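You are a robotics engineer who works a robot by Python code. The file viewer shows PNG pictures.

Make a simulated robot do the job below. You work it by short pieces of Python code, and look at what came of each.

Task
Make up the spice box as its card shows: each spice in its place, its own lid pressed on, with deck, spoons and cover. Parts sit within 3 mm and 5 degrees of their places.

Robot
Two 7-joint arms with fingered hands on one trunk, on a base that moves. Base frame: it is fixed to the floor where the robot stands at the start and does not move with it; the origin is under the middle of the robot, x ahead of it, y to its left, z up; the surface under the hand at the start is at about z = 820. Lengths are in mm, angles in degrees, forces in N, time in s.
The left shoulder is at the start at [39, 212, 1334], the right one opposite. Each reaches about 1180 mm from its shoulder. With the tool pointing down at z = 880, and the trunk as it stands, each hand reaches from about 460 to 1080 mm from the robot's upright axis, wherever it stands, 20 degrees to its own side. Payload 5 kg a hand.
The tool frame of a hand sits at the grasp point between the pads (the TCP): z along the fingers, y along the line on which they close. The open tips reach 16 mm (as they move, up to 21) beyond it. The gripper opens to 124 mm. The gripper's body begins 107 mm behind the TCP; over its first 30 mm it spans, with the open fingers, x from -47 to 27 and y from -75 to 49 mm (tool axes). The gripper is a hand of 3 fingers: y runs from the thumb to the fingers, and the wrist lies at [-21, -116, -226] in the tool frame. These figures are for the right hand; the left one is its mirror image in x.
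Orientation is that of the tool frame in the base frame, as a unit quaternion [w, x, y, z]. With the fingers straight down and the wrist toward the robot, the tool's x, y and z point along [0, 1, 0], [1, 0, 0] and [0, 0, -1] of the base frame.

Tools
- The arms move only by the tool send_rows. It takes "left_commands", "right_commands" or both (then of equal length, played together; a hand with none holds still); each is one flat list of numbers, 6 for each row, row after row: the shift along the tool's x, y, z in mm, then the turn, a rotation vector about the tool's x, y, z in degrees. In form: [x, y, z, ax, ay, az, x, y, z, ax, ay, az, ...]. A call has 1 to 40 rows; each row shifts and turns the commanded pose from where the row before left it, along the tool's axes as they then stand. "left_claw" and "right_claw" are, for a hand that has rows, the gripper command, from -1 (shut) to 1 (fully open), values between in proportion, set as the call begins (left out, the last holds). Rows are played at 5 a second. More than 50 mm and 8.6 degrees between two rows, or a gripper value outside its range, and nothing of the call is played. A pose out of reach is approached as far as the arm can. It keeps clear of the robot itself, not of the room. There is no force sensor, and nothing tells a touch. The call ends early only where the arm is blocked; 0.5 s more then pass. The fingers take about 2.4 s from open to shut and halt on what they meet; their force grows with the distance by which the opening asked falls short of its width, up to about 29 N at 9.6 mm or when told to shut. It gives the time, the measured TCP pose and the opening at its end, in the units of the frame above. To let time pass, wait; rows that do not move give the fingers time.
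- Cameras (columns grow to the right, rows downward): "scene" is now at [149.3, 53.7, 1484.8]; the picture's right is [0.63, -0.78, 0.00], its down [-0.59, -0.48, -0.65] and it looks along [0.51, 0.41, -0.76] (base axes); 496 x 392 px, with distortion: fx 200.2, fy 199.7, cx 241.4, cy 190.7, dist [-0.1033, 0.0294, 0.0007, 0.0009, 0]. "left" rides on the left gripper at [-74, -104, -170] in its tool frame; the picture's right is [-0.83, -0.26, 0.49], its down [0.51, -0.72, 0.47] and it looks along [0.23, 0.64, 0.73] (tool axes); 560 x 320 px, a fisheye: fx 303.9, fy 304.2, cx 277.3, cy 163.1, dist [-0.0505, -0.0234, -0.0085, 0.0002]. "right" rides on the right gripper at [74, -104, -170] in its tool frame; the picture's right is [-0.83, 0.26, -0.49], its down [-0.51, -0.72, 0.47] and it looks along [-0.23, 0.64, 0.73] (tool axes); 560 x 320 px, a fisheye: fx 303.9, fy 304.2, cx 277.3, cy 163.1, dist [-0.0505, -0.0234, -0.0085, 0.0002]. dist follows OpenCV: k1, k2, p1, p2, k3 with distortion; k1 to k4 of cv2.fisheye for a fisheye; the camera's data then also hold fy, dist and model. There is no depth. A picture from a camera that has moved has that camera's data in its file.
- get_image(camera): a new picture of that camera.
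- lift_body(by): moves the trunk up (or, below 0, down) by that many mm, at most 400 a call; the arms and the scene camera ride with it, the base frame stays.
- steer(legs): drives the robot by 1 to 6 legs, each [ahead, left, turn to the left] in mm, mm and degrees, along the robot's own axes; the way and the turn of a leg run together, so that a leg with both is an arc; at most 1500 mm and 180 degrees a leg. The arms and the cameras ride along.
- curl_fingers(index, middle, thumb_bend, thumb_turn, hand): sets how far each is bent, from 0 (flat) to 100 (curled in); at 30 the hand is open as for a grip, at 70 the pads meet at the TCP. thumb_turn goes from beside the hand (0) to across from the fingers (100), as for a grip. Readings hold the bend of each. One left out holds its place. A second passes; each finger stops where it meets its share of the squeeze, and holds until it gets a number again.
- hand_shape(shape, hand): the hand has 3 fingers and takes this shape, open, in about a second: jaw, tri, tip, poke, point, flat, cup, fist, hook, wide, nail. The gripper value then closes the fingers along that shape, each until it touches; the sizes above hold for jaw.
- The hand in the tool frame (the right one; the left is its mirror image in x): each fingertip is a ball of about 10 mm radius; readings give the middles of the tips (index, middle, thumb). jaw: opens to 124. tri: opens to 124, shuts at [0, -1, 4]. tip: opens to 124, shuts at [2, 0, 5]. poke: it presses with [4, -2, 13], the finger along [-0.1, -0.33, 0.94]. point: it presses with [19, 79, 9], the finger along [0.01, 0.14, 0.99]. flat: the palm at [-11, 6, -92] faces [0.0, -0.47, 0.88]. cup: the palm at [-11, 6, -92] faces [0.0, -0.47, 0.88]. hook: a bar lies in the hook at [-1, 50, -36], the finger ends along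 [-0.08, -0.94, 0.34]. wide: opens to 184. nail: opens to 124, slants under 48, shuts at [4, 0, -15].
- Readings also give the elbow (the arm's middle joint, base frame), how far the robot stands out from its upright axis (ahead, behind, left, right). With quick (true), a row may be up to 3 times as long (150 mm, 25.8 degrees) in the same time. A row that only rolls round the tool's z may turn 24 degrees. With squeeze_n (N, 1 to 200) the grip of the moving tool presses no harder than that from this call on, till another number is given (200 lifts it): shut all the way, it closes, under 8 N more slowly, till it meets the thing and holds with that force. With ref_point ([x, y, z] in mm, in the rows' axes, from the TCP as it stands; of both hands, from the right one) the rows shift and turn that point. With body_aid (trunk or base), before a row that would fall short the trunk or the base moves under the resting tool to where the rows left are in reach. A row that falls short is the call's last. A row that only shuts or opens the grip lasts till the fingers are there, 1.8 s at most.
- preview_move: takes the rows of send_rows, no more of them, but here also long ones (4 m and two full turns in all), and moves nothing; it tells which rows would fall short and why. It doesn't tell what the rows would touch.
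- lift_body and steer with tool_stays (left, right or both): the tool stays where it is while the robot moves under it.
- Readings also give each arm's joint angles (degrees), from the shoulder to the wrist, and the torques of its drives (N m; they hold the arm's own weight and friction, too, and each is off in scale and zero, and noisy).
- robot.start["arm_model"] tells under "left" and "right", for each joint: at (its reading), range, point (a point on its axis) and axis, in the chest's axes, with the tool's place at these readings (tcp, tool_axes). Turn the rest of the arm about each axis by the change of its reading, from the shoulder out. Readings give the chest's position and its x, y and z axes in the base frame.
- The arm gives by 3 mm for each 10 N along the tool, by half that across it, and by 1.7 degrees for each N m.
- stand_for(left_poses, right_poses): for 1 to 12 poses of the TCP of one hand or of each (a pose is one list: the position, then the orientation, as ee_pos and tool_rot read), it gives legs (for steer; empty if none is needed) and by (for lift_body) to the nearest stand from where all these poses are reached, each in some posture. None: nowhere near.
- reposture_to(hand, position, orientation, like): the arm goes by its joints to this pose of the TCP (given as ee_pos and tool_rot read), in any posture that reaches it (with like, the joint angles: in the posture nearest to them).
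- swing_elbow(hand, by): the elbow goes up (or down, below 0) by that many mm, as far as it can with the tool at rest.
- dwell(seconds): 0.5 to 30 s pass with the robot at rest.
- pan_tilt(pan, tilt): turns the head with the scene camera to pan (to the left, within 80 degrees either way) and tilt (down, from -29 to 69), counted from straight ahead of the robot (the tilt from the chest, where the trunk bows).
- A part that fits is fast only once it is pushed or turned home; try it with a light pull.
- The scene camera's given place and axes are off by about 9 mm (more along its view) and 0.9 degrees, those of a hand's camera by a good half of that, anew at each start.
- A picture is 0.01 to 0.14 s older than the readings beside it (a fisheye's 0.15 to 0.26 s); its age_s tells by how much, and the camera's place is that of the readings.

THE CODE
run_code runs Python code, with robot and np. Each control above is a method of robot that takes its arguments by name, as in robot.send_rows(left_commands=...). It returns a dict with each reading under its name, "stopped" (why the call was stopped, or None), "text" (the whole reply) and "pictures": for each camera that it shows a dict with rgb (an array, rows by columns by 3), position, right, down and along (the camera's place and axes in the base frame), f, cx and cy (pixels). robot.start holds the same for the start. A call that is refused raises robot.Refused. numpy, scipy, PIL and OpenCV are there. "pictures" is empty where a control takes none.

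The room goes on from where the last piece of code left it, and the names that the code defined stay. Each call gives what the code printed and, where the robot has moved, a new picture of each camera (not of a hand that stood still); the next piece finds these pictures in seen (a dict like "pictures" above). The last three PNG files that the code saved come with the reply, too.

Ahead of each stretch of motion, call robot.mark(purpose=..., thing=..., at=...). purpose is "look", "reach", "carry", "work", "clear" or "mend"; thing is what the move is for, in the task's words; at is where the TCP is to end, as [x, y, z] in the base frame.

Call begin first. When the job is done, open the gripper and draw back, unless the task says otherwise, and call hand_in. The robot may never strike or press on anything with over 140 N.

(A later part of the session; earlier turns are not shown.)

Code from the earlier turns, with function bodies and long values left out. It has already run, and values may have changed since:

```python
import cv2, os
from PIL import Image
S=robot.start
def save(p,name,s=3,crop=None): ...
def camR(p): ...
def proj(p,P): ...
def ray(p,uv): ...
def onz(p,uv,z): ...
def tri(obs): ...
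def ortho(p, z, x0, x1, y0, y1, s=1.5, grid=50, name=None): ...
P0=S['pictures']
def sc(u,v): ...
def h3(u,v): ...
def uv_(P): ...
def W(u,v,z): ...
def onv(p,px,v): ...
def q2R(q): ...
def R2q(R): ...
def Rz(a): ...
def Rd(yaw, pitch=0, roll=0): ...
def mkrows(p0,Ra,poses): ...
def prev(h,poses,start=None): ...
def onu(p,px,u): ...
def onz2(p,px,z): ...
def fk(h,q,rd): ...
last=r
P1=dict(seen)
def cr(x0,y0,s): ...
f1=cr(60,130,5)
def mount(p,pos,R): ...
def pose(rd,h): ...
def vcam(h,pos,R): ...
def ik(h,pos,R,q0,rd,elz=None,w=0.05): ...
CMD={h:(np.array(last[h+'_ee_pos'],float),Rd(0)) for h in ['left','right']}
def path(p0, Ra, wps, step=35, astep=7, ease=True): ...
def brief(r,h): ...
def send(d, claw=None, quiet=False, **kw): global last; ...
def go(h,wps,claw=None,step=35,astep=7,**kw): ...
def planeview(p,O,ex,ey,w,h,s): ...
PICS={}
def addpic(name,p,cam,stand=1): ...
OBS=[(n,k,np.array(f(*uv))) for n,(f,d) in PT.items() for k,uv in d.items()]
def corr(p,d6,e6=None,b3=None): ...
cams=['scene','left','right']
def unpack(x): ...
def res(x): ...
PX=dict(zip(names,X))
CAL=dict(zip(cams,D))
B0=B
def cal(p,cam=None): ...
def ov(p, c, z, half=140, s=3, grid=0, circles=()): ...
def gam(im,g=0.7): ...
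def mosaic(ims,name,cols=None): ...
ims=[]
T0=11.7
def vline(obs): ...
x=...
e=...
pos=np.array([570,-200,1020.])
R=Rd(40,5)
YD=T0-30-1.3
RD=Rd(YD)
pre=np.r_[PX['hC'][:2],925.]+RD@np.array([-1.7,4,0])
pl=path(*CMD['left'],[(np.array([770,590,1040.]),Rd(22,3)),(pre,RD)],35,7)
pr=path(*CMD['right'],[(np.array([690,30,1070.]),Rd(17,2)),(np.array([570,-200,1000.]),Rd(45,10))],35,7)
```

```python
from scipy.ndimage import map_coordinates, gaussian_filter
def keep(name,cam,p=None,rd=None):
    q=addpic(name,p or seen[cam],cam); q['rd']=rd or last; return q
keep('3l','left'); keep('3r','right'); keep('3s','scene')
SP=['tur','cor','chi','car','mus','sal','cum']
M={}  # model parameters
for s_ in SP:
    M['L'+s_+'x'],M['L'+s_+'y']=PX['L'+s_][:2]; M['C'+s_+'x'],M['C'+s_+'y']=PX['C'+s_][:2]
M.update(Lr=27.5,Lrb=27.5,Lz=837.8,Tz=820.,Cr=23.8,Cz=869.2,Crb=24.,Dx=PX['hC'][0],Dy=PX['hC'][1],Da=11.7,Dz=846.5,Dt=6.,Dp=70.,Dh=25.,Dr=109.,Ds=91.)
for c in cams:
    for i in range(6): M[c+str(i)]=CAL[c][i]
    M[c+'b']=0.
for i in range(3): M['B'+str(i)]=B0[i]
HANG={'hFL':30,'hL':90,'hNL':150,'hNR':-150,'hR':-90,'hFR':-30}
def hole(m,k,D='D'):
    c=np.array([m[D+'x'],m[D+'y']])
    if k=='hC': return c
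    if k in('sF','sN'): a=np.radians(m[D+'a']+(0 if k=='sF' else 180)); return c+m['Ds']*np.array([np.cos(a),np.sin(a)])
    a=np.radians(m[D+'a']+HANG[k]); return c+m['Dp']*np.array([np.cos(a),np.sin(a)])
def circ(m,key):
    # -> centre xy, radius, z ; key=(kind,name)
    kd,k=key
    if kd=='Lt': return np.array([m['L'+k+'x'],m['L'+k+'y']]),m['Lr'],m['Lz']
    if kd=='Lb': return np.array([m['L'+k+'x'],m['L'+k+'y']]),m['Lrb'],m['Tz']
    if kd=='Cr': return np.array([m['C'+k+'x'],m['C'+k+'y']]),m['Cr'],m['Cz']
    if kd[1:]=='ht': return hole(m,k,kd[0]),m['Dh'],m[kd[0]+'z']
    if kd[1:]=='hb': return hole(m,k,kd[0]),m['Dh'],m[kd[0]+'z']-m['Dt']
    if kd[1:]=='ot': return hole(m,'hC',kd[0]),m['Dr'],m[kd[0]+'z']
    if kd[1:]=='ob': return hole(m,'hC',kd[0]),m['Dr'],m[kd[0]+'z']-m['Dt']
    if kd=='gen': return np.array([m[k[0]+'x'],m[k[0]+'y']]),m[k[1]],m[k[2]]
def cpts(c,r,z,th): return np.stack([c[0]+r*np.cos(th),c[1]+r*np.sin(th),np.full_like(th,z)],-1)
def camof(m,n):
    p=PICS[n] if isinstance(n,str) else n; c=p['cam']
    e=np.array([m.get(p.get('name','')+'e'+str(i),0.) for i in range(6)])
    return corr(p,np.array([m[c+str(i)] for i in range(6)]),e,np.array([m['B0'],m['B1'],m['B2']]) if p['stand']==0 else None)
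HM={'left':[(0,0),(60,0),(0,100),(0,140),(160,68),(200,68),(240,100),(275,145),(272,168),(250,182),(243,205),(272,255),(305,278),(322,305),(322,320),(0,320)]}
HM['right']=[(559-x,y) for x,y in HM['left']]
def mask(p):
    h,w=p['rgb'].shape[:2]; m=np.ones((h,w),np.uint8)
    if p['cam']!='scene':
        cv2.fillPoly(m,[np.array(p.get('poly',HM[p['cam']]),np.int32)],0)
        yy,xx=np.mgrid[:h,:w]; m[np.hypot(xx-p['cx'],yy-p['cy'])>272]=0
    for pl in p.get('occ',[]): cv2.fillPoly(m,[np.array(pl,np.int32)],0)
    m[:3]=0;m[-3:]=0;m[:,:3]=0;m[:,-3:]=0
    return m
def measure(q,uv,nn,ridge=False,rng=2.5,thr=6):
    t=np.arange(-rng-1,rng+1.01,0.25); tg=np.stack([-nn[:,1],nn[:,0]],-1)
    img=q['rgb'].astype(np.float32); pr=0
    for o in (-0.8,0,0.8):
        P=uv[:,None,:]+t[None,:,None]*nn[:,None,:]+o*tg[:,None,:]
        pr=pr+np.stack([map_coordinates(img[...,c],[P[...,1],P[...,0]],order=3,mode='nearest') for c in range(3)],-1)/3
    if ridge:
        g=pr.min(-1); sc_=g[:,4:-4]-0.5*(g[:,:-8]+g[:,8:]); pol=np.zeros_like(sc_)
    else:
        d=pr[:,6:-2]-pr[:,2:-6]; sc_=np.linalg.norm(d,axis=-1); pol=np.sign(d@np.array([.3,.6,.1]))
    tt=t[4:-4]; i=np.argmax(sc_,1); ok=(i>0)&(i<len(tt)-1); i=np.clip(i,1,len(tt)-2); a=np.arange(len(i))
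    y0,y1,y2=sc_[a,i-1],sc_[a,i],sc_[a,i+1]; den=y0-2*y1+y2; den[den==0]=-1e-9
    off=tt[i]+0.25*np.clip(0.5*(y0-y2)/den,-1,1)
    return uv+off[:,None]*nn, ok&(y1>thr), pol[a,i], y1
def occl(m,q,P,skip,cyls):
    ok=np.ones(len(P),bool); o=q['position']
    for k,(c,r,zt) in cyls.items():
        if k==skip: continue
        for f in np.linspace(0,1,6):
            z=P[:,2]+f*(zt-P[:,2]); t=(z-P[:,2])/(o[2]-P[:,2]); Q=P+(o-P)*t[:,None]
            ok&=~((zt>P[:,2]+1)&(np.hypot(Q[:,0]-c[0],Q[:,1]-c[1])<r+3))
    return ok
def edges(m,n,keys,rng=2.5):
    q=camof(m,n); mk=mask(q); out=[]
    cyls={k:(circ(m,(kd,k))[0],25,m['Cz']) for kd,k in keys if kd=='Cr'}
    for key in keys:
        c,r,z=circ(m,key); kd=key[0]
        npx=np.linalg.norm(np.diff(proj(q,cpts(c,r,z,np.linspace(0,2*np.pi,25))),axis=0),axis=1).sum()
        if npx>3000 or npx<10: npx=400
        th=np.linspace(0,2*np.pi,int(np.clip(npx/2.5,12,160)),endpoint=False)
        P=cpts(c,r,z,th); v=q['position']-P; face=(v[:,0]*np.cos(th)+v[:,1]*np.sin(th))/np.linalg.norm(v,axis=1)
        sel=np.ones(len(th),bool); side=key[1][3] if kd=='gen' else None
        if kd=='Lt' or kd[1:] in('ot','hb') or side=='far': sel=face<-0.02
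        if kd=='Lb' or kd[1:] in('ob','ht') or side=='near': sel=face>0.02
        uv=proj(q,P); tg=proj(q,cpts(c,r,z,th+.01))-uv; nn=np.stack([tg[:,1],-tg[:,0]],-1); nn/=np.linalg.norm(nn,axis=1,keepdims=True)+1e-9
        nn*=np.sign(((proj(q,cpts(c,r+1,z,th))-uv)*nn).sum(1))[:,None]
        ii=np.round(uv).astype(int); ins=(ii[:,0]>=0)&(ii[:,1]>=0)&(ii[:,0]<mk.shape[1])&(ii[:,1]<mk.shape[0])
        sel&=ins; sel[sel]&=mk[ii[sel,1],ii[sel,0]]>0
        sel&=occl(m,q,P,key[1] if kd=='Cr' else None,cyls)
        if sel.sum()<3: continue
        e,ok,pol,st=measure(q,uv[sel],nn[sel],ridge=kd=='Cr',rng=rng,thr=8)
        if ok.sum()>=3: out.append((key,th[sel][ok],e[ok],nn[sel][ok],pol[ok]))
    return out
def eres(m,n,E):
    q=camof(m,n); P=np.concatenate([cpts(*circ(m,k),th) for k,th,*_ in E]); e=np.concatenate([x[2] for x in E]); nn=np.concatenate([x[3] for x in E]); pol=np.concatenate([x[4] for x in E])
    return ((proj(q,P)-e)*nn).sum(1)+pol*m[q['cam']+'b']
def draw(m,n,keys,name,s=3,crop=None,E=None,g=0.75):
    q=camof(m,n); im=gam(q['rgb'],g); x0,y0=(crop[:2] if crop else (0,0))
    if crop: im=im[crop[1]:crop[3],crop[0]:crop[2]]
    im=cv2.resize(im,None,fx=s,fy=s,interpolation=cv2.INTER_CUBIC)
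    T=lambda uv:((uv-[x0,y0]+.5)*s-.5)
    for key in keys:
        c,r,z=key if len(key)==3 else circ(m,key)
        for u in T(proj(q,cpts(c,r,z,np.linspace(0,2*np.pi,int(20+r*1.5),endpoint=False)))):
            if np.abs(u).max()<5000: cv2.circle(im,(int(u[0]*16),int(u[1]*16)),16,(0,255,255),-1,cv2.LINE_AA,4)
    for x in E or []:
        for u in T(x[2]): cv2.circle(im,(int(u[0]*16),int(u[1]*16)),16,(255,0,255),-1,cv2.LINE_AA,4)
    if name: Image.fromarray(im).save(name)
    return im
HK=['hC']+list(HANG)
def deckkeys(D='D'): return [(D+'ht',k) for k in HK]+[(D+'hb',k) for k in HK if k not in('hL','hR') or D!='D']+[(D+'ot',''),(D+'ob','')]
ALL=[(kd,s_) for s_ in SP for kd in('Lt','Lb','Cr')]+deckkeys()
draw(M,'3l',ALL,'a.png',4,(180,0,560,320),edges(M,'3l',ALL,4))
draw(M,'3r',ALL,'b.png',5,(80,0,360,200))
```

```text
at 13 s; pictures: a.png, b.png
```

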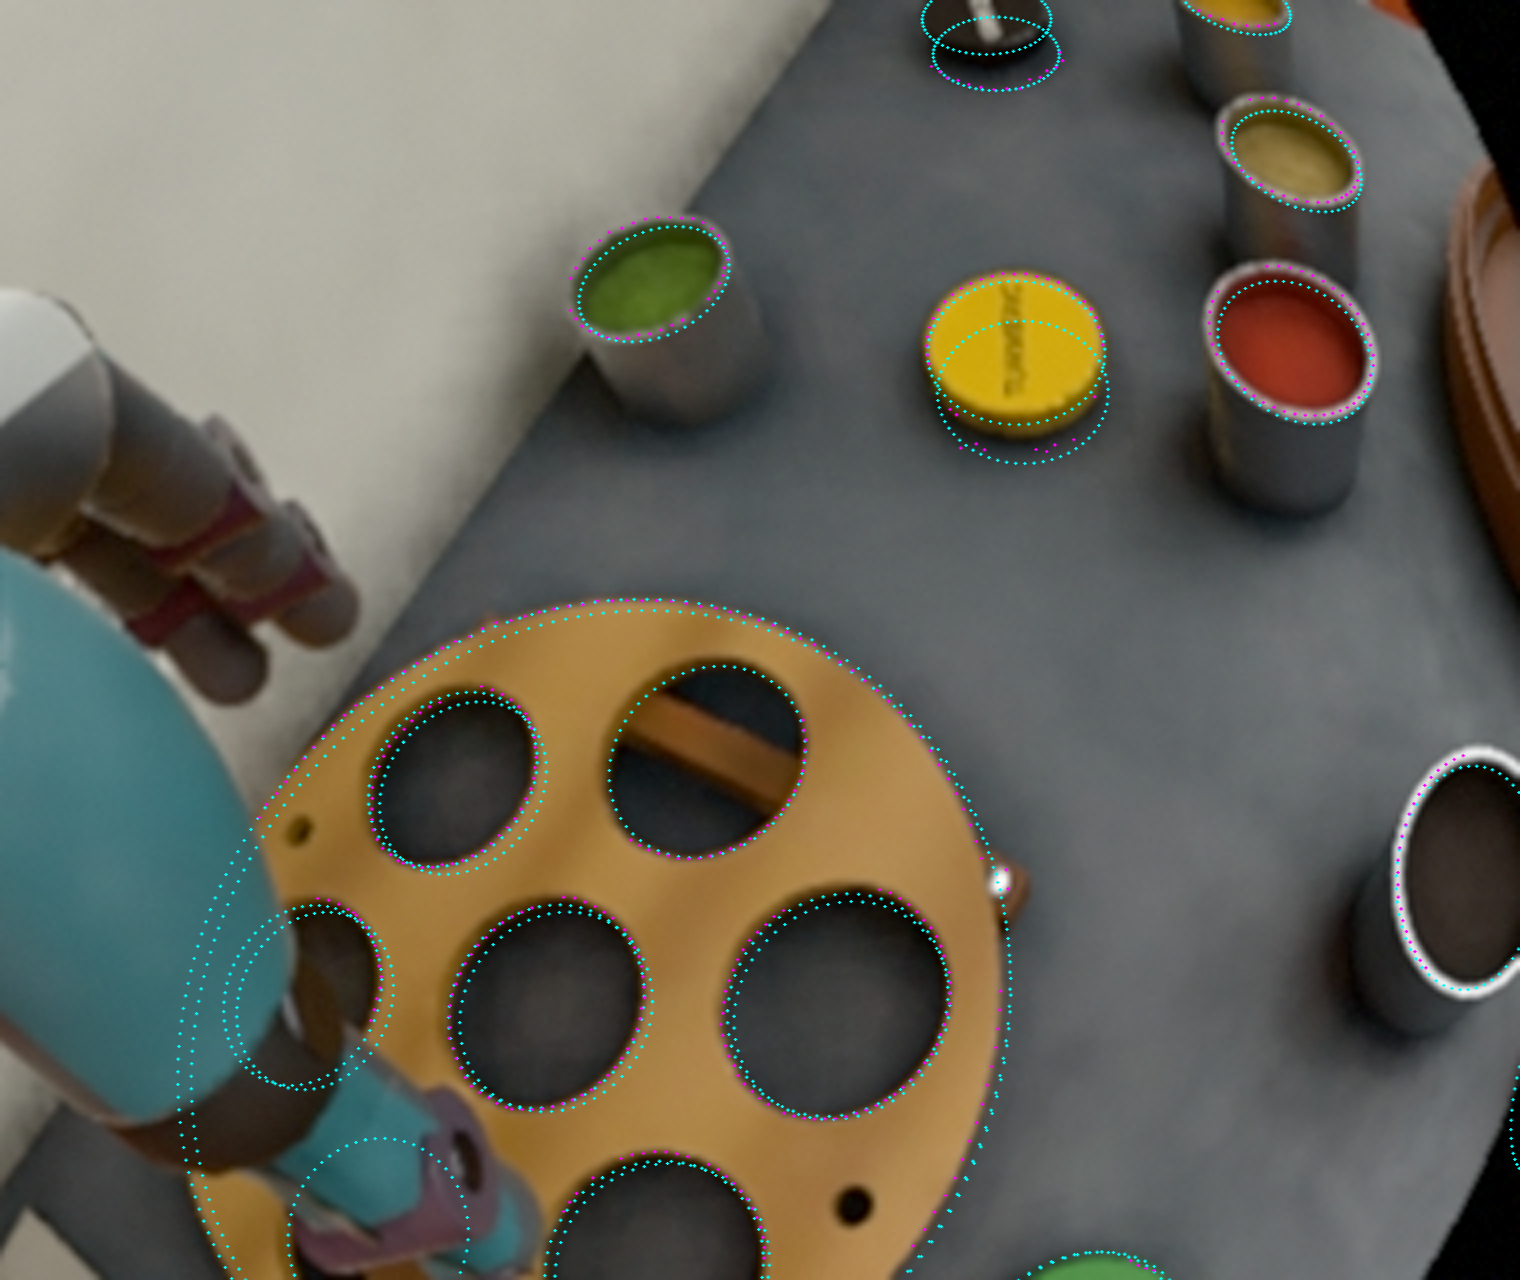

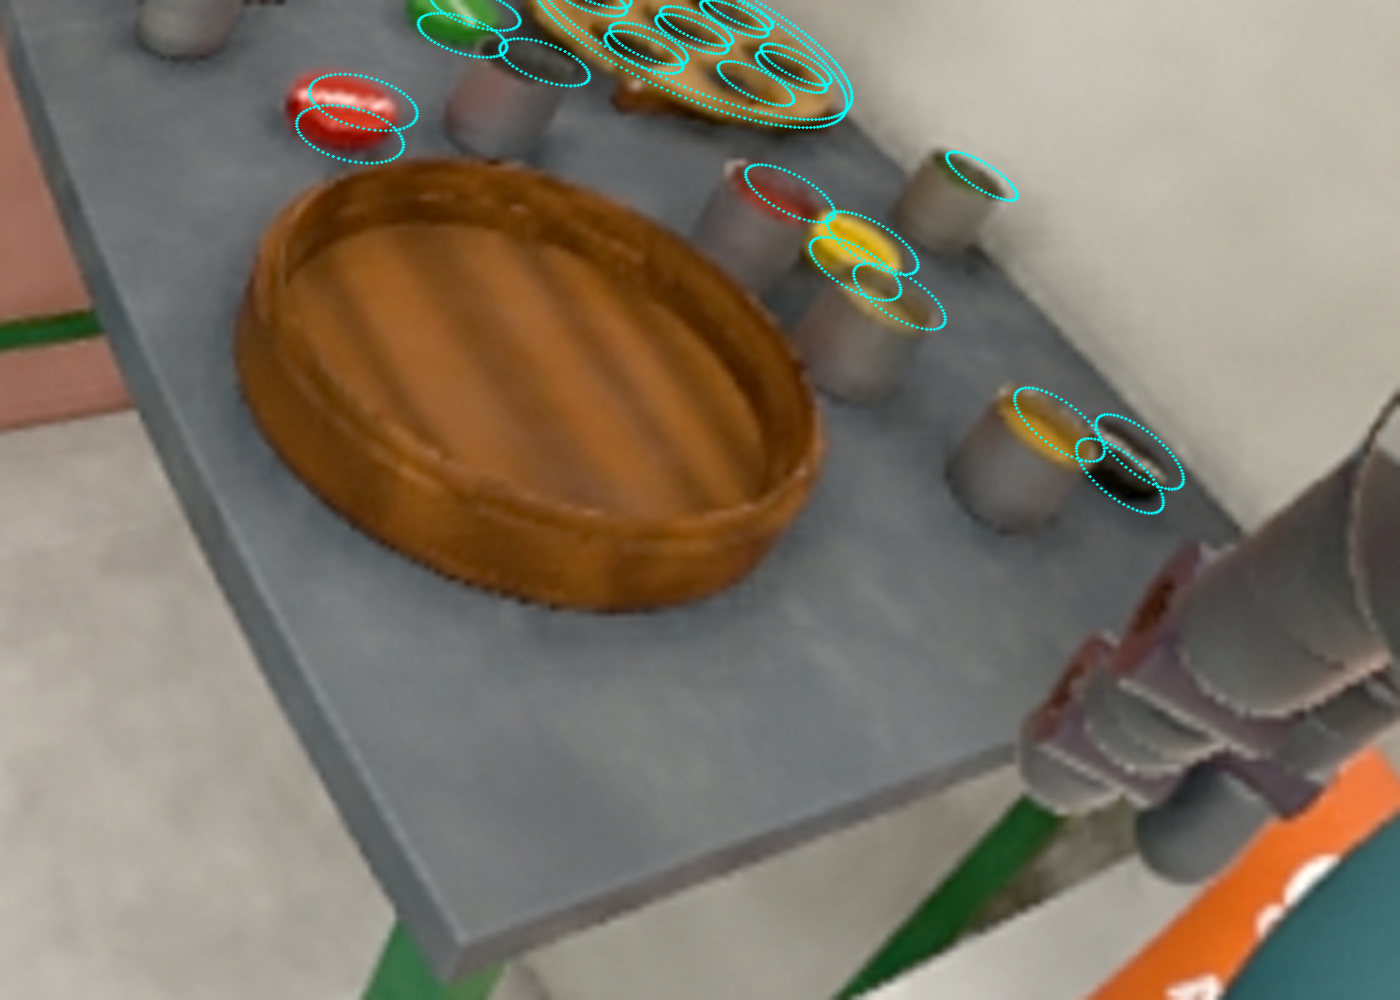

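```python
PRI={}
for c,sg in [('scene',[5,5,7,.6,.6,.6]),('left',[3,3,5,.35,.35,.35]),('right',[3,3,5,.35,.35,.35])]:
    for i in range(6): PRI[c+str(i)]=(0,sg[i])
    PRI[c+'b']=(0,.3)
for i,sg in enumerate([2,2,.2]): PRI['B'+str(i)]=(0,sg)
def adde(n,sp=.5,sa=.08):
    for i in range(6): M.setdefault(n+'e'+str(i),0.); PRI[n+'e'+str(i)]=(0,sp if i<3 else sa)
SIG={'scene':0.9,'left':0.6,'right':0.7}
def solve(m,EE,free,extra=None,verbose=True,pri=None):
    pri={**PRI,**(pri or {})}
    free=list(dict.fromkeys(free)); x0=np.array([m[k] for k in free],float)
    mu=np.array([pri.get(k,(m[k],30))[0] for k in free]); sg=np.array([pri.get(k,(0,30))[1] for k in free])
    class Rec(dict):
        def __getitem__(s,k): s.used.add(k); return dict.__getitem__(s,k)
        def get(s,k,d=None): s.used.add(k); return dict.get(s,k,d)
    blocks=[(lambda mm,n=n,E=E: eres(mm,n,E)/PICS[n].get('sig',SIG[PICS[n]['cam']])) for n,E in EE.items() if E]
    nb=len(blocks); blocks+=list(extra or [])
    deps=[]
    for b in blocks:
        rc=Rec(m); rc.used=set(); b(rc); deps.append([j for j,k in enumerate(free) if k in rc.used])
    x=x0.copy()
    for it in range(5):
        mm={**m,**dict(zip(free,x))}; H=np.diag(1/sg**2); g=(x-mu)/sg**2; rs=[]
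        for bi,(b,dp) in enumerate(zip(blocks,deps)):
            r0=b(mm); rs.append(r0); J=np.zeros((len(r0),len(dp)))
            for jj,j in enumerate(dp):
                k=free[j]; v=mm[k]; mm[k]=v+1e-3; J[:,jj]=(b(mm)-r0)/1e-3; mm[k]=v
            w=1/(1+(r0/(1.0 if bi<nb else 2.5))**2)
            H[np.ix_(dp,dp)]+=J.T@(J*w[:,None]); g[dp]+=J.T@(w*r0)
        dx=-np.linalg.solve(H,g); x+=dx
        if np.abs(dx).max()<.01: break
    m.update(zip(free,x)); sd=dict(zip(free,np.sqrt(np.diag(np.linalg.inv(H)))))
    if verbose: print({n:(len(r0),round(float(np.median(np.abs(r0))*1.48*PICS[n].get('sig',SIG[PICS[n]['cam']])),2)) for n,r0 in zip([n for n,E in EE.items() if E],rs)})
    return sd
def show(ks,sd=None,m=None): print('  '.join('%s=%.2f'%(k,(m or M)[k])+('±%.2f'%sd[k] if sd and k in sd else '') for k in ks))
def pt3(m,k):
    if k[0]=='L': return np.array([m[k+'x'],m[k+'y'],m['Lz']])
    if k[0]=='C': return np.array([m[k+'x'],m[k+'y'],m['Cz']])
    return np.r_[hole(m,k),m['Dz']]
f3l=cr(180,0,4); f3r=cr(80,0,5)
OBS2=[o for o in OBS if o[1][0] in 'LChs']+[('3l',k,np.array(f3l(*v))) for k,v in dict(Ltur=(1015,343),Ccar=(650,277),Cchi=(1290,340),Ccor=(1289,150),sF=(299,829),sN=(853,1205)).items()]+[('3r',k,np.array(f3r(*v))) for k,v in dict(Lchi=(344,102),Ltur=(853,238),Ctur=(1047,420),Cchi=(773,188),Ccar=(970,172)).items()]
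def ptblock(n,sig):
    ob=[(k,uv) for nn,k,uv in OBS2 if nn==n]
    return lambda m:((proj(camof(m,n),np.array([pt3(m,k) for k,_ in ob]))-np.array([uv for _,uv in ob]))/sig).ravel()
use=['0s','0l','0r','1s','1l','1r','2l','3l','3r']
for n in use+['3s','2s']: adde(n)
M.update(Tz=826.,Cr=25.5)
camk=[c+str(i) for c in cams for i in range(6)]+['B0','B1','B2']
objk=[a+s_+b for s_ in SP for a in 'LC' for b in 'xy']+['Lz','Cz','Dx','Dy','Da','Dz','Dp','Ds']
ek=lambda ns:[n+'e'+str(i) for n in ns for i in range(6)]
solve(M,{},camk+objk+ek(use),[ptblock(n,.4) for n in use]); show(camk); show(['Lz','Cz','Dx','Dy','Da','Dz','Dp','Ds'])
M['Tz']=M['Lz']-11.5
use2=use+['3s']
for it in range(3):
    EE={n:edges(M,n,ALL,2.5 if it==0 else 1.6) for n in use2}
    sd=solve(M,EE,camk+[c+'b' for c in cams]+objk+['Lr','Lrb','Tz','Cr','Dt','Dh','Dr']+ek(use2),[ptblock(n,1.) for n in use])
show(camk+[c+'b' for c in cams],sd); show(objk+['Lr','Lrb','Tz','Cr','Dt','Dh','Dr'],sd); show(ek(use2))
draw(M,'3l',ALL,'a.png',4,(180,0,560,320),EE['3l'])
```

```text
{}
scene0=3.42  scene1=2.31  scene2=0.31  scene3=-0.26  scene4=0.13  scene5=0.61  left0=1.87  left1=2.36  left2=-8.95  left3=0.13  left4=0.22  left5=0.80  right0=1.05  right1=-0.40  right2=7.55  right3=-0.37  right4=0.40  right5=0.20  B0=-0.26  B1=0.77  B2=-0.00
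Lz=835.54  Cz=867.16  Dx=910.29  Dy=525.04  Da=11.40  Dz=842.98  Dp=70.54  Ds=92.00
{'0s': (224, 0.42), '0l': (286, 0.29), '0r': (232, 0.18), '1s': (265, 0.32), '1l': (502, 0.2), '1r': (357, 0.18), '2l': (251, 0.21), '3l': (492, 0.19), '3r': (167, 0.58), '3s': (272, 0.38)}
{'0s': (216, 0.35), '0l': (281, 0.29), '0r': (219, 0.19), '1s': (270, 0.31), '1l': (528, 0.22), '1r': (352, 0.18), '2l': (256, 0.22), '3l': (524, 0.19), '3r': (169, 0.43), '3s': (269, 0.35)}
{'0s': (217, 0.36), '0l': (284, 0.29), '0r': (220, 0.19), '1s': (270, 0.32), '1l': (529, 0.22), '1r': (351, 0.19), '2l': (259, 0.23), '3l': (527, 0.19), '3r': (169, 0.46), '3s': (269, 0.36)}
scene0=0.65±2.07  scene1=3.24±2.47  scene2=2.18±2.01  scene3=-0.13±0.14  scene4=0.29±0.14  scene5=0.43±0.10  left0=0.94±1.16  left1=3.06±1.47  left2=-7.72±1.73  left3=0.26±0.07  left4=0.32±0.08  left5=0.71±0.09  right0=0.50±1.59  right1=-1.92±1.38  right2=7.55±1.82  right3=-0.23±0.09  right4=0.57±0.10  right5=0.11±0.09  B0=-0.31±0.74  B1=-0.19±0.98  B2=0.06±0.06  sceneb=0.10±0.04  leftb=0.03±0.04  rightb=-0.01±0.04
Lturx=935.69±0.82  Ltury=305.15±0.86  Cturx=924.45±0.88  Ctury=125.92±0.89  Lcorx=645.98±1.29  Lcory=919.45±1.50  Ccorx=876.75±0.79  Ccory=206.52±0.83  Lchix=660.21±0.75  Lchiy=364.76±0.76  Cchix=851.09±0.75  Cchiy=282.46±0.80  Lcarx=753.54±0.75  Lcary=501.53±0.79  Ccarx=1028.32±0.90  Ccary=357.88±0.93  Lmusx=1032.15±1.00  Lmusy=154.94±0.98  Cmusx=744.36±0.71  Cmusy=373.71±0.75  Lsalx=501.12±1.76  Lsaly=930.39±2.32  Csalx=584.95±0.74  Csaly=444.92±0.76  Lcumx=604.82±2.11  Lcumy=1013.83±2.91  Ccumx=548.32±1.67  Ccumy=854.25±2.24  Lz=837.61±2.34  Cz=869.35±2.31  Dx=910.38±0.84  Dy=525.43±0.88  Da=11.37±0.11  Dz=845.52±2.36  Dp=70.09±0.14  Ds=91.27±0.62  Lr=26.79±0.17  Lrb=24.77±0.23  Tz=825.53±2.35  Cr=25.21±0.06  Dt=4.68±0.27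  Dh=26.21±0.08  Dr=107.44±0.21
0se0=-0.07  0se1=-0.10  0se2=-0.09  0se3=-0.05  0se4=0.02  0se5=-0.03  0le0=-0.01  0le1=0.23  0le2=0.26  0le3=0.05  0le4=-0.02  0le5=0.04  0re0=0.06  0re1=-0.14  0re2=-0.17  0re3=-0.01  0re4=0.01  0re5=-0.00  1se0=0.03  1se1=0.01  1se2=0.06  1se3=0.02  1se4=-0.02  1se5=0.01  1le0=-0.47  1le1=0.07  1le2=-0.01  1le3=-0.04  1le4=0.06  1le5=0.02  1re0=-0.24  1re1=0.44  1re2=-0.09  1re3=0.01  1re4=0.10  1re5=0.15  2le0=-0.04  2le1=-0.10  2le2=0.08  2le3=-0.04  2le4=-0.06  2le5=-0.04  3le0=0.33  3le1=-0.42  3le2=-0.33  3le3=0.07  3le4=-0.07  3le5=-0.08  3re0=0.37  3re1=-0.05  3re2=0.28  3re3=0.09  3re4=-0.08  3re5=-0.17  3se0=0.03  3se1=0.06  3se2=0.01  3se3=0.02  3se4=-0.02  3se5=0.01
at 13 s; pictures: a.png
```

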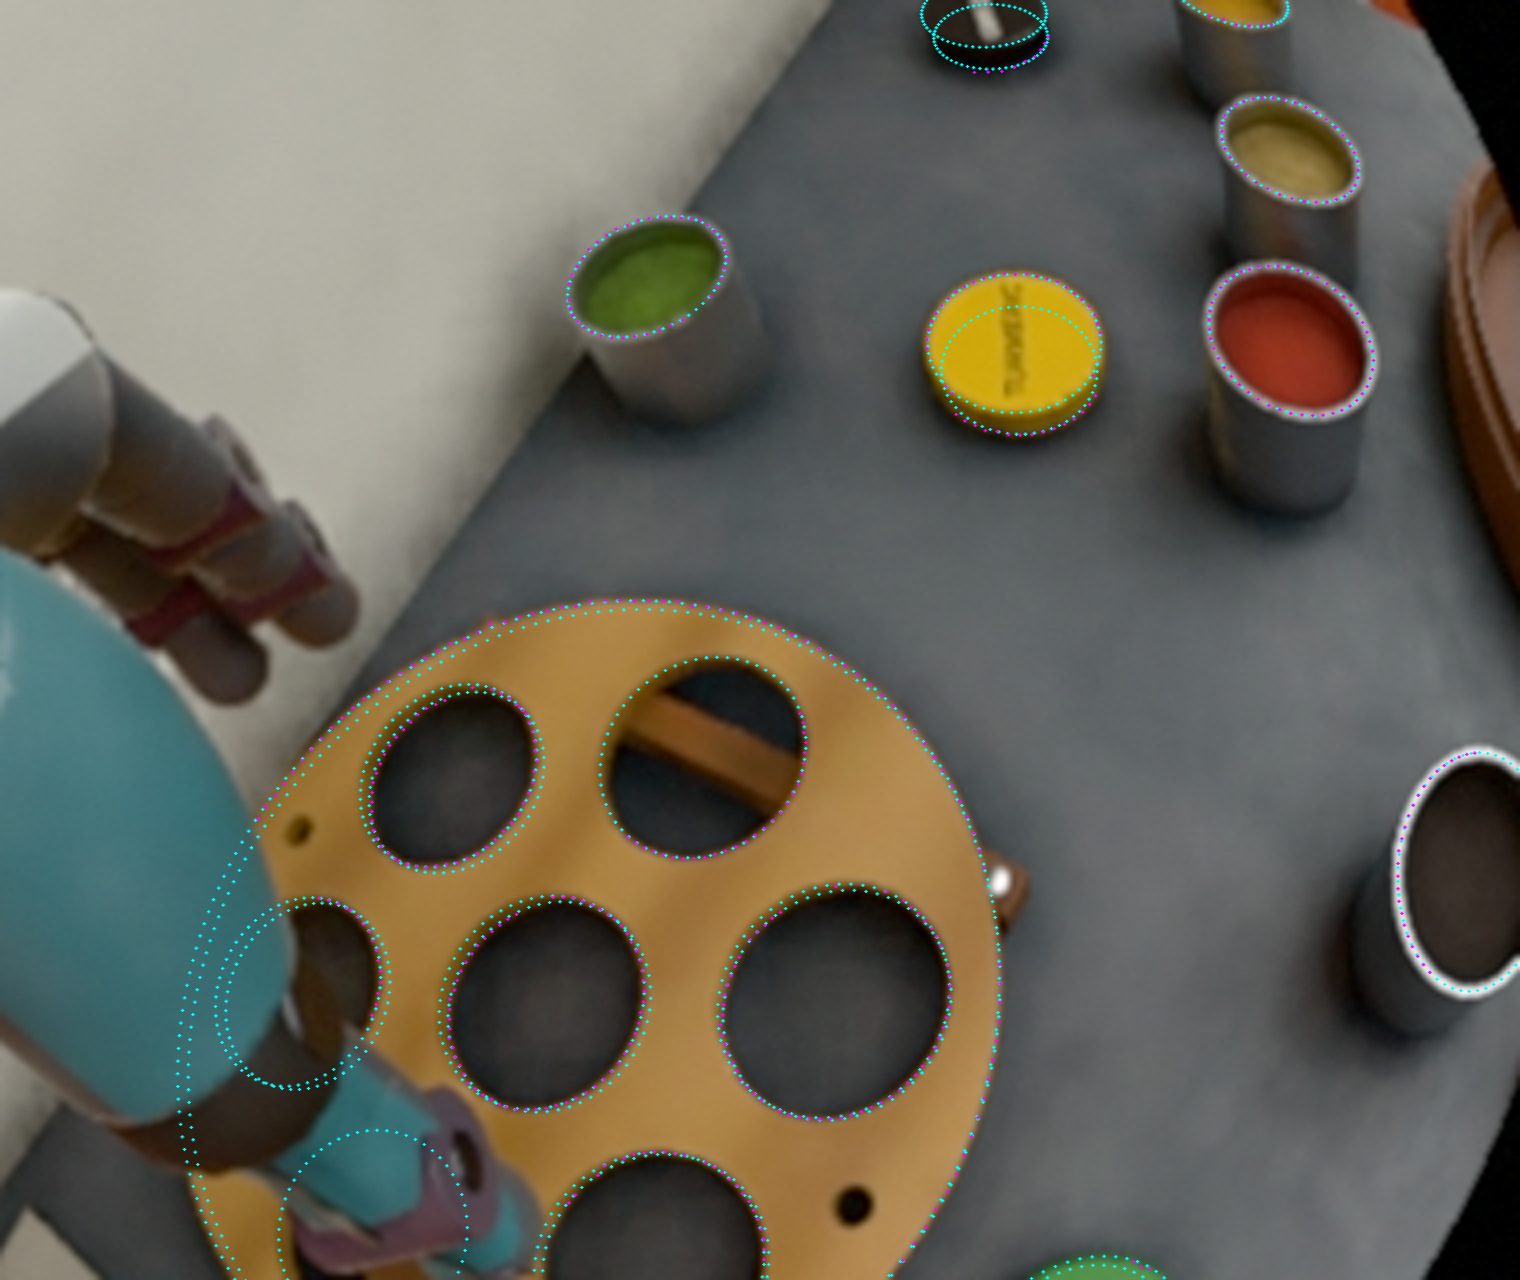

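```python
PICS['0l']['rd']=S; PICS['0r']['rd']=S
def toolpose(m,n):
    # tool pose consistent with the picture's (nominal + per-picture) camera pose
    p=PICS[n]; c=p['cam']; e=np.array([m.get(n+'e'+str(i),0.) for i in range(6)])
    q=corr(p,np.zeros(6),e,np.array([m['B0'],m['B1'],m['B2']]) if p['stand']==0 else None)
    R=camR(q).T@MN[c][1]; return q['position']-R@MN[c][0],R
for n in ['0l','3l','0r','3r']:
    a,b=mount(PICS[n],*pose(PICS[n]['rd'],PICS[n]['cam'])); print(n,np.round(a,2).tolist(),np.round(b,4).tolist())
def avgm(ns):
    ms=[mount(PICS[n],*pose(PICS[n]['rd'],PICS[n]['cam'])) for n in ns]; U,_,Vt=np.linalg.svd(sum(b for a,b in ms)); return np.mean([a for a,b in ms],0),U@Vt
MN={'left':avgm(['0l','3l']),'right':avgm(['0r','3r'])}
def sphere_outline(q,c,r,th):
    d=c-q['position']; L=np.linalg.norm(d); d/=L; a=q['right']-d*(q['right']@d); a/=np.linalg.norm(a); b=np.cross(d,a)
    return c-d*r*r/L+r*np.sqrt(1-(r/L)**2)*(np.cos(th)[:,None]*a+np.sin(th)[:,None]*b)
def drawpts(q,Ps,s,crop,g=0.7,cols=None):
    im=cv2.resize(gam(q['rgb'],g)[crop[1]:crop[3],crop[0]:crop[2]],None,fx=s,fy=s,interpolation=cv2.INTER_CUBIC)
    for i,P in enumerate(Ps):
        for u in (proj(q,P)-crop[:2]+.5)*s-.5:
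            if np.abs(u).max()<5000: cv2.circle(im,(int(u[0]*16),int(u[1]*16)),18,(0,255,255) if cols is None else cols[i],-1,cv2.LINE_AA,4)
    return im
th=np.linspace(0,2*np.pi,40,endpoint=False); ims=[]
for n in ['3l','0l']:
    q=camof(M,n); t,R=toolpose(M,n); Ps=[sphere_outline(q,t+R@np.array(f),10,th) for f in PICS[n]['rd']['left_fingertips']]
    ims+=[drawpts(q,Ps,9,(205,110,285,190)),drawpts(q,Ps,9,(260,240,340,320))]
mosaic(ims,'a.png',2)
```

```text
0l [-74.14, -103.46, -169.94] [[-0.8297, -0.262, 0.4929], [0.5075, -0.7219, 0.4707], [0.2324, 0.6406, 0.7319]]
3l [-73.71, -103.29, -170.92] [[-0.8306, -0.2588, 0.4931], [0.5055, -0.722, 0.4725], [0.2338, 0.6417, 0.7304]]
0r [72.25, -103.6, -172.1] [[-0.8303, 0.261, -0.4924], [-0.5065, -0.7222, 0.4711], [-0.2326, 0.6406, 0.7319]]
3r [71.33, -104.14, -170.23] [[-0.8306, 0.2607, -0.4921], [-0.5058, -0.7226, 0.4711], [-0.2327, 0.6402, 0.7321]]
at 13 s; pictures: a.png
```

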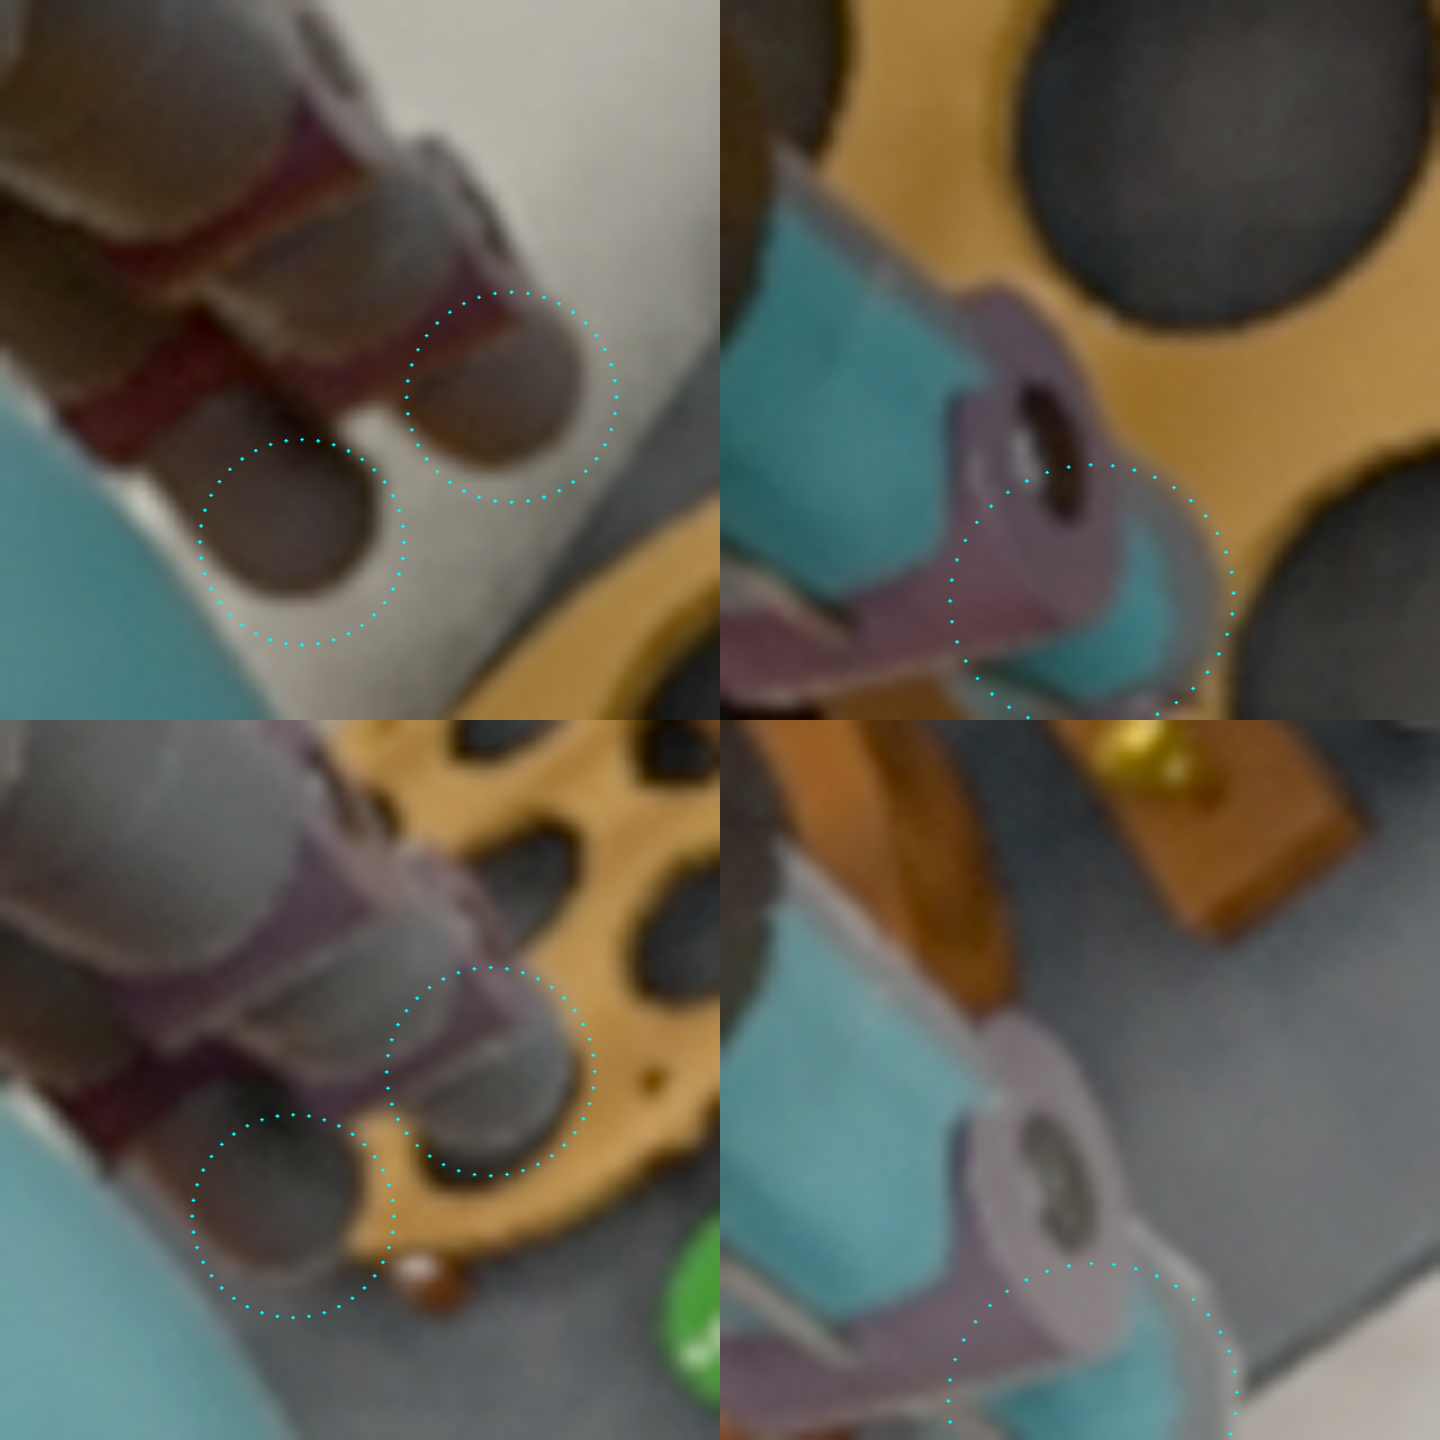

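```python
YD=M['Da']-30-1.9; RD=Rd(YD)
g=np.r_[hole(M,'hFR'),844.5]-RD@np.array([3.7,65.4,0])
print(g, RD.T@(np.r_[hole(M,'hNL'),844.5]-g))
robot.mark(purpose="reach",thing="deck",at=g.tolist())
r=go('left',[(g+[0,0,32],RD,18),(g,RD,8)])
keep('4l','left',robot.get_image(camera='left')['pictures']['left'])
save(gam(PICS['4l']['rgb']),'a.png',4,(160,80,500,320))
```

```text
[914.3 522.5 844.5] [ -0.9 -74.7   0. ]
left t 15.2 stop None pos [914.3 522.8 844.8] err [0.  0.3 0.3] rot [ 0.   0.2 -0.1] w 111.3 elbow uvz [ 664.  547. 1409.]
   q [-56.5, 137.0, 23.4, 87.1, 54.4, -2.8, 63.0] tips [[-9.0, 66.1, 5.7], [16.4, 64.8, 5.4], [-0.8, -67.0, 3.8]] bend [34.0, 34.0, 35.0, 98.0] base [146.1, 143.7, -0.1] chest [166.8, 143.1, 1339.3]
at 15 s; pictures: scene, left, a.png
```

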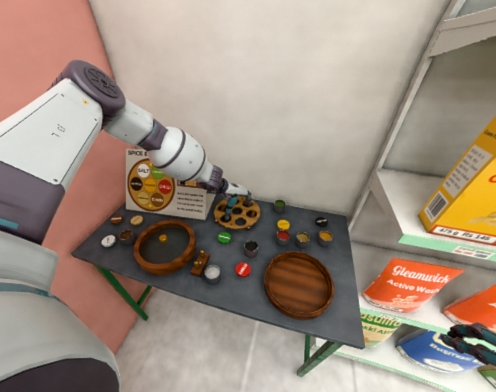

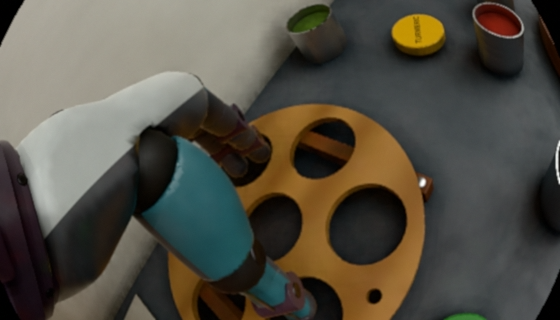

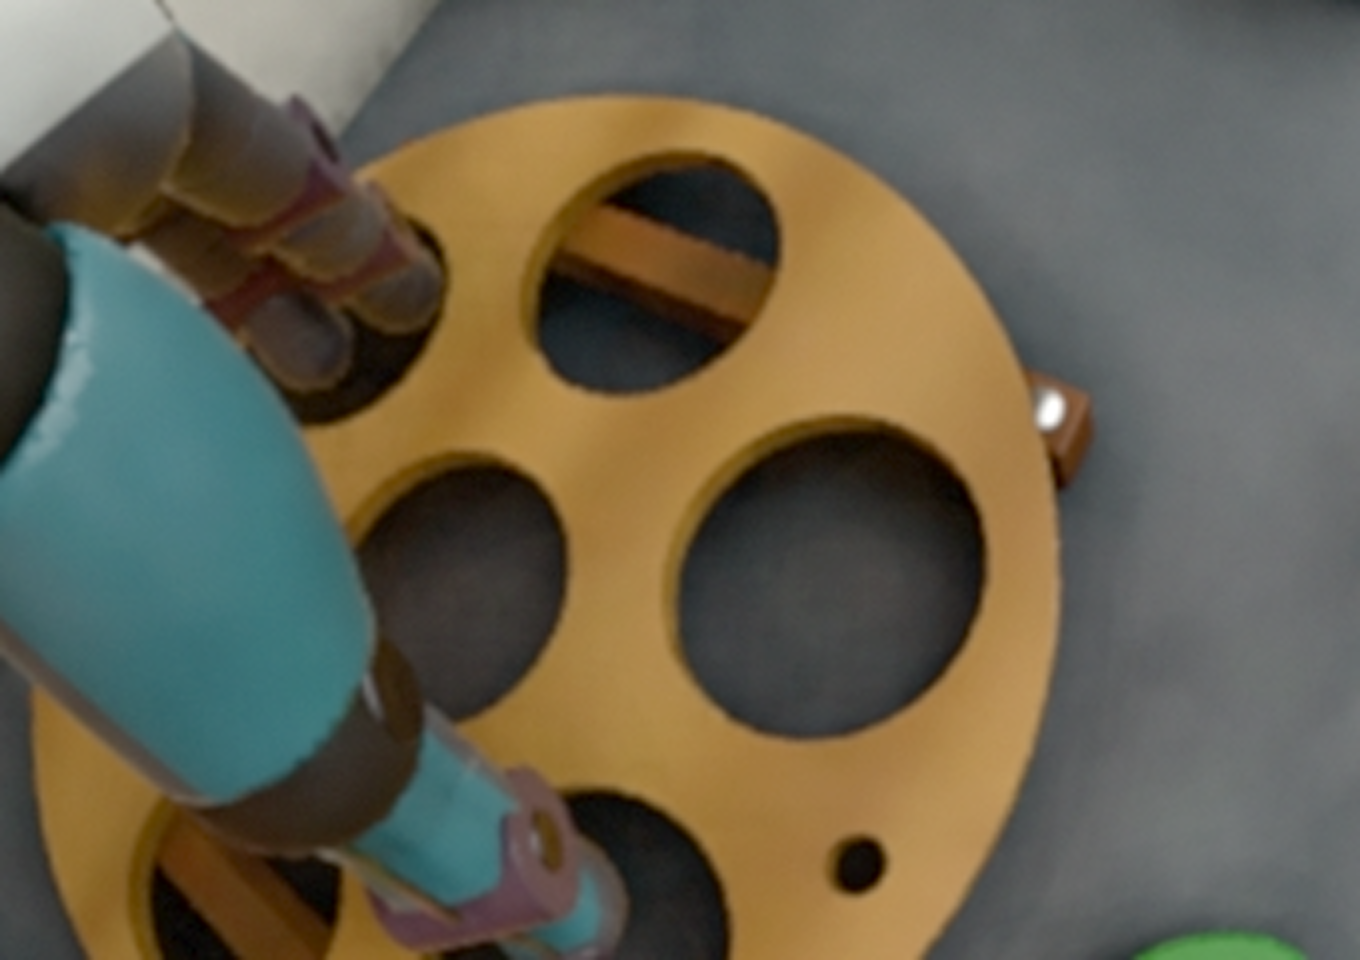

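```python
adde('4l'); use2.append('4l')
geo=['Lr','Lrb','Tz','Cr','Dt','Dh','Dr']
for it in range(2):
    EE={n:edges(M,n,ALL,2.5 if it==0 and n=='4l' else 1.6) for n in use2}
    sd=solve(M,EE,camk+[c+'b' for c in cams]+objk+geo+ek(use2),[ptblock(n,1.) for n in use])
show(camk[6:12],sd); show(objk[-8:]+geo,sd); show(ek(['3l','4l']))
M.update(Xx=706.,Xy=169.,Xro=112.,Xzo=858.,Xrb=117.,Xzb=M['Tz'])
BK=[('gen',('X','Xro','Xzo','far')),('gen',('X','Xrb','Xzb','near'))]
ub=['0r','0l','1s','1l','1r','3r','3s','3l']
for it,rg in enumerate([5,3,1.6]):
    EB={n:edges(M,n,BK,rg) for n in ub}
    sd=solve(M,EB,['Xx','Xy','Xro','Xzo','Xrb','Xzb']); show(['Xx','Xy','Xro','Xzo','Xrb','Xzb'],sd)
mosaic([draw(M,'0r',BK,None,6,(0,115,150,290),EB['0r']),draw(M,'3r',BK,None,6,(110,0,260,175),EB['3r'])],'a.png')
```

```text
{'0s': (215, 0.34), '0l': (287, 0.3), '0r': (223, 0.19), '1s': (269, 0.31), '1l': (527, 0.23), '1r': (350, 0.19), '2l': (263, 0.25), '3l': (529, 0.21), '3r': (170, 0.45), '3s': (269, 0.36), '4l': (363, 0.22)}
{'0s': (214, 0.35), '0l': (289, 0.3), '0r': (224, 0.19), '1s': (266, 0.32), '1l': (529, 0.23), '1r': (353, 0.18), '2l': (264, 0.23), '3l': (526, 0.2), '3r': (168, 0.42), '3s': (269, 0.36), '4l': (365, 0.21)}
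left0=0.89±1.14  left1=2.60±1.44  left2=-7.54±1.71  left3=0.22±0.07  left4=0.31±0.07  left5=0.75±0.08
Lz=837.30±2.31  Cz=868.96±2.30  Dx=910.63±0.78  Dy=525.68±0.84  Da=11.36±0.10  Dz=845.23±2.32  Dp=70.11±0.13  Ds=91.29±0.62  Lr=26.81±0.14  Lrb=24.82±0.21  Tz=825.08±2.32  Cr=25.23±0.05  Dt=5.45±0.20  Dh=26.34±0.06  Dr=107.35±0.19
3le0=0.22  3le1=-0.00  3le2=-0.68  3le3=0.03  3le4=-0.06  3le5=-0.06  4le0=0.19  4le1=-0.52  4le2=0.42  4le3=0.07  4le4=-0.01  4le5=-0.05
{'0r': (134, 0.99), '0l': (119, 1.72), '1s': (76, 1.71), '1l': (69, 3.4), '1r': (58, 1.97), '3r': (110, 0.98), '3s': (73, 1.73)}
Xx=702.47±0.20  Xy=171.89±0.17  Xro=113.19±0.22  Xzo=853.05±0.36  Xrb=115.86±0.28  Xzb=821.13±0.44
{'0r': (129, 0.99), '0l': (119, 0.35), '1s': (79, 0.81), '1l': (63, 0.47), '1r': (59, 4.85), '3r': (110, 0.43), '3s': (79, 0.85), '3l': (6, 2.07)}
Xx=701.09±0.17  Xy=172.85±0.12  Xro=110.06±0.21  Xzo=857.06±0.32  Xrb=117.13±0.22  Xzb=822.49±0.40
{'0r': (111, 0.36), '0l': (112, 0.29), '1s': (76, 0.58), '1l': (58, 0.31), '1r': (35, 1.24), '3r': (106, 0.45), '3s': (76, 0.56), '3l': (3, 1.58)}
Xx=700.58±0.14  Xy=172.88±0.11  Xro=108.70±0.19  Xzo=858.86±0.30  Xrb=117.11±0.20  Xzb=822.92±0.39
at 15 s; pictures: a.png
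```

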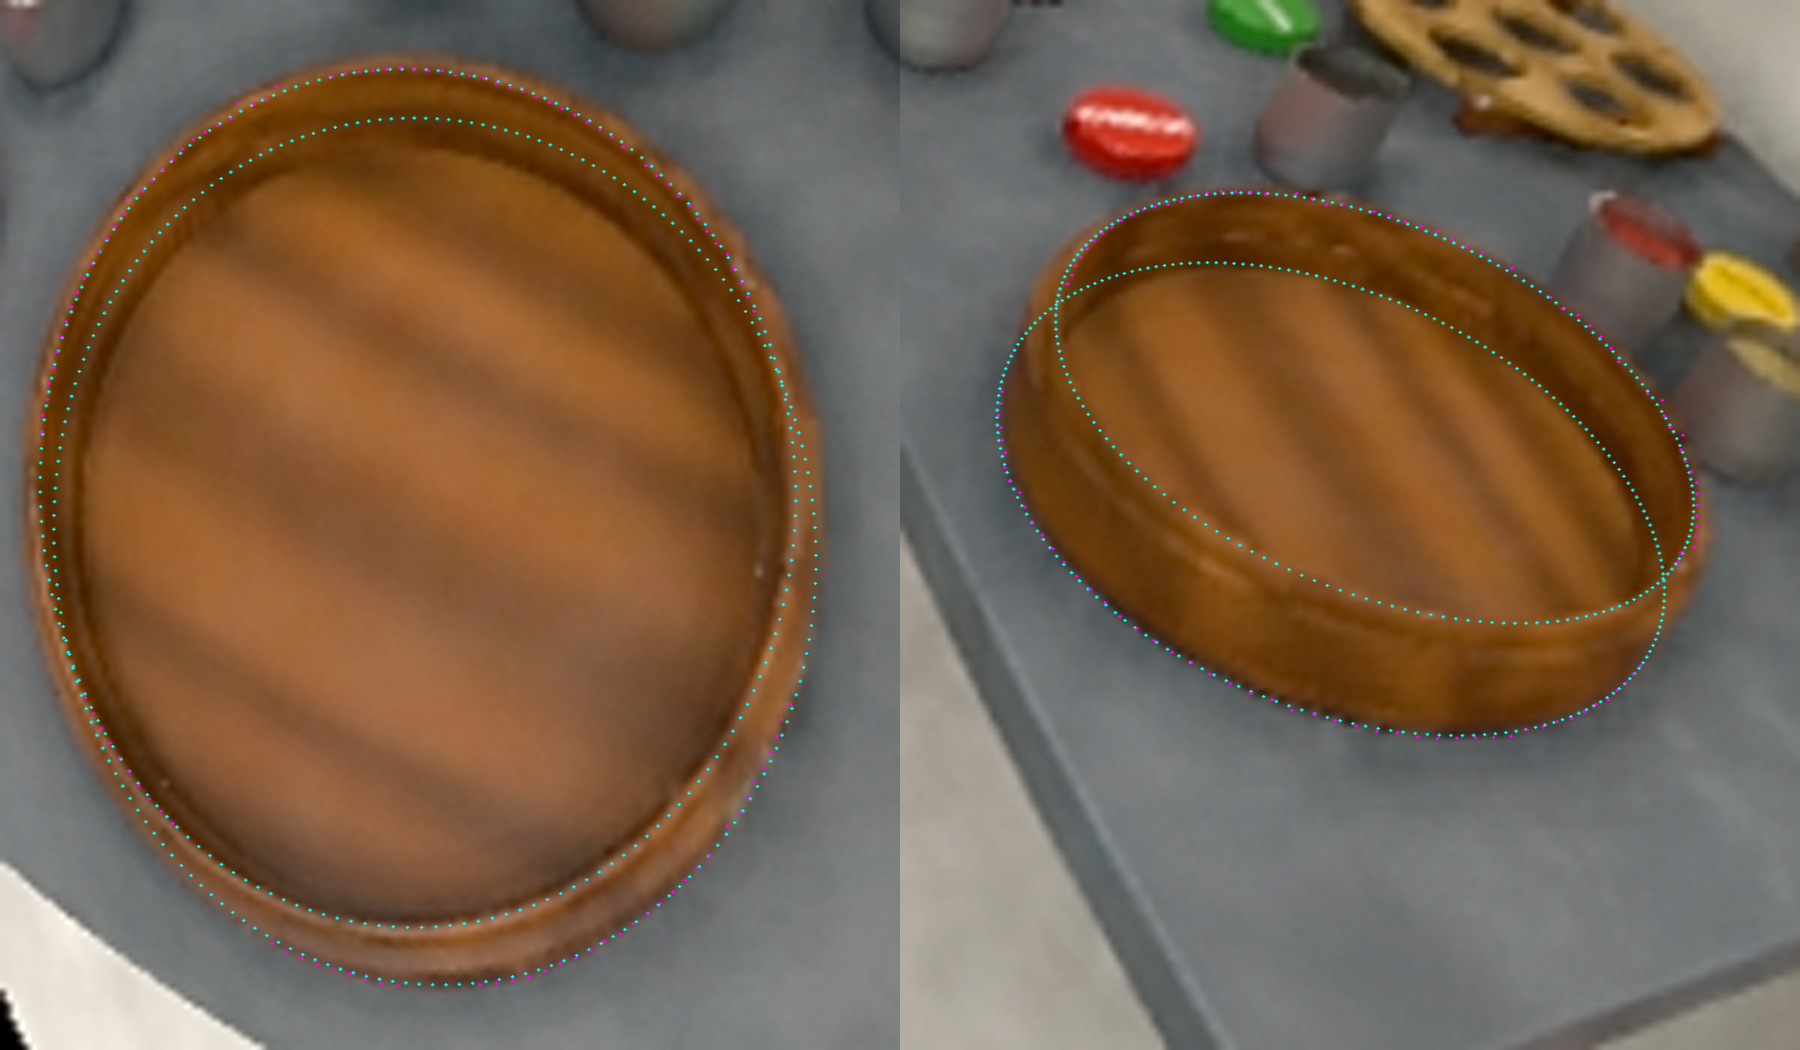

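```python
def grip(h,claw,n=1,**kw): return send({h:[CMD[h]]*n},claw={h:claw},**kw)
def snap(name,cam='left'): return keep(name,cam,robot.get_image(camera=cam)['pictures'][cam])
r=grip('left',-1,squeeze_n=20)
snap('5l')
save(gam(PICS['5l']['rgb']),'a.png',4,(160,80,500,320))
```

```text
left t 17.1 stop None pos [914.2 522.8 844.4] err [-0.1  0.3 -0.1] rot [0.1 0.1 0. ] w 85.6 elbow uvz [ 664.  547. 1409.]
   q [-56.6, 137.0, 23.5, 87.1, 54.3, -2.9, 63.0] tips [[-7.2, 52.6, 4.7], [15.0, 53.0, 5.3], [-0.4, -51.8, 3.5]] bend [42.0, 42.0, 43.0, 99.0] base [146.1, 143.7, -0.1] chest [166.8, 143.1, 1339.3]
at 17 s; pictures: scene, left, a.png
```

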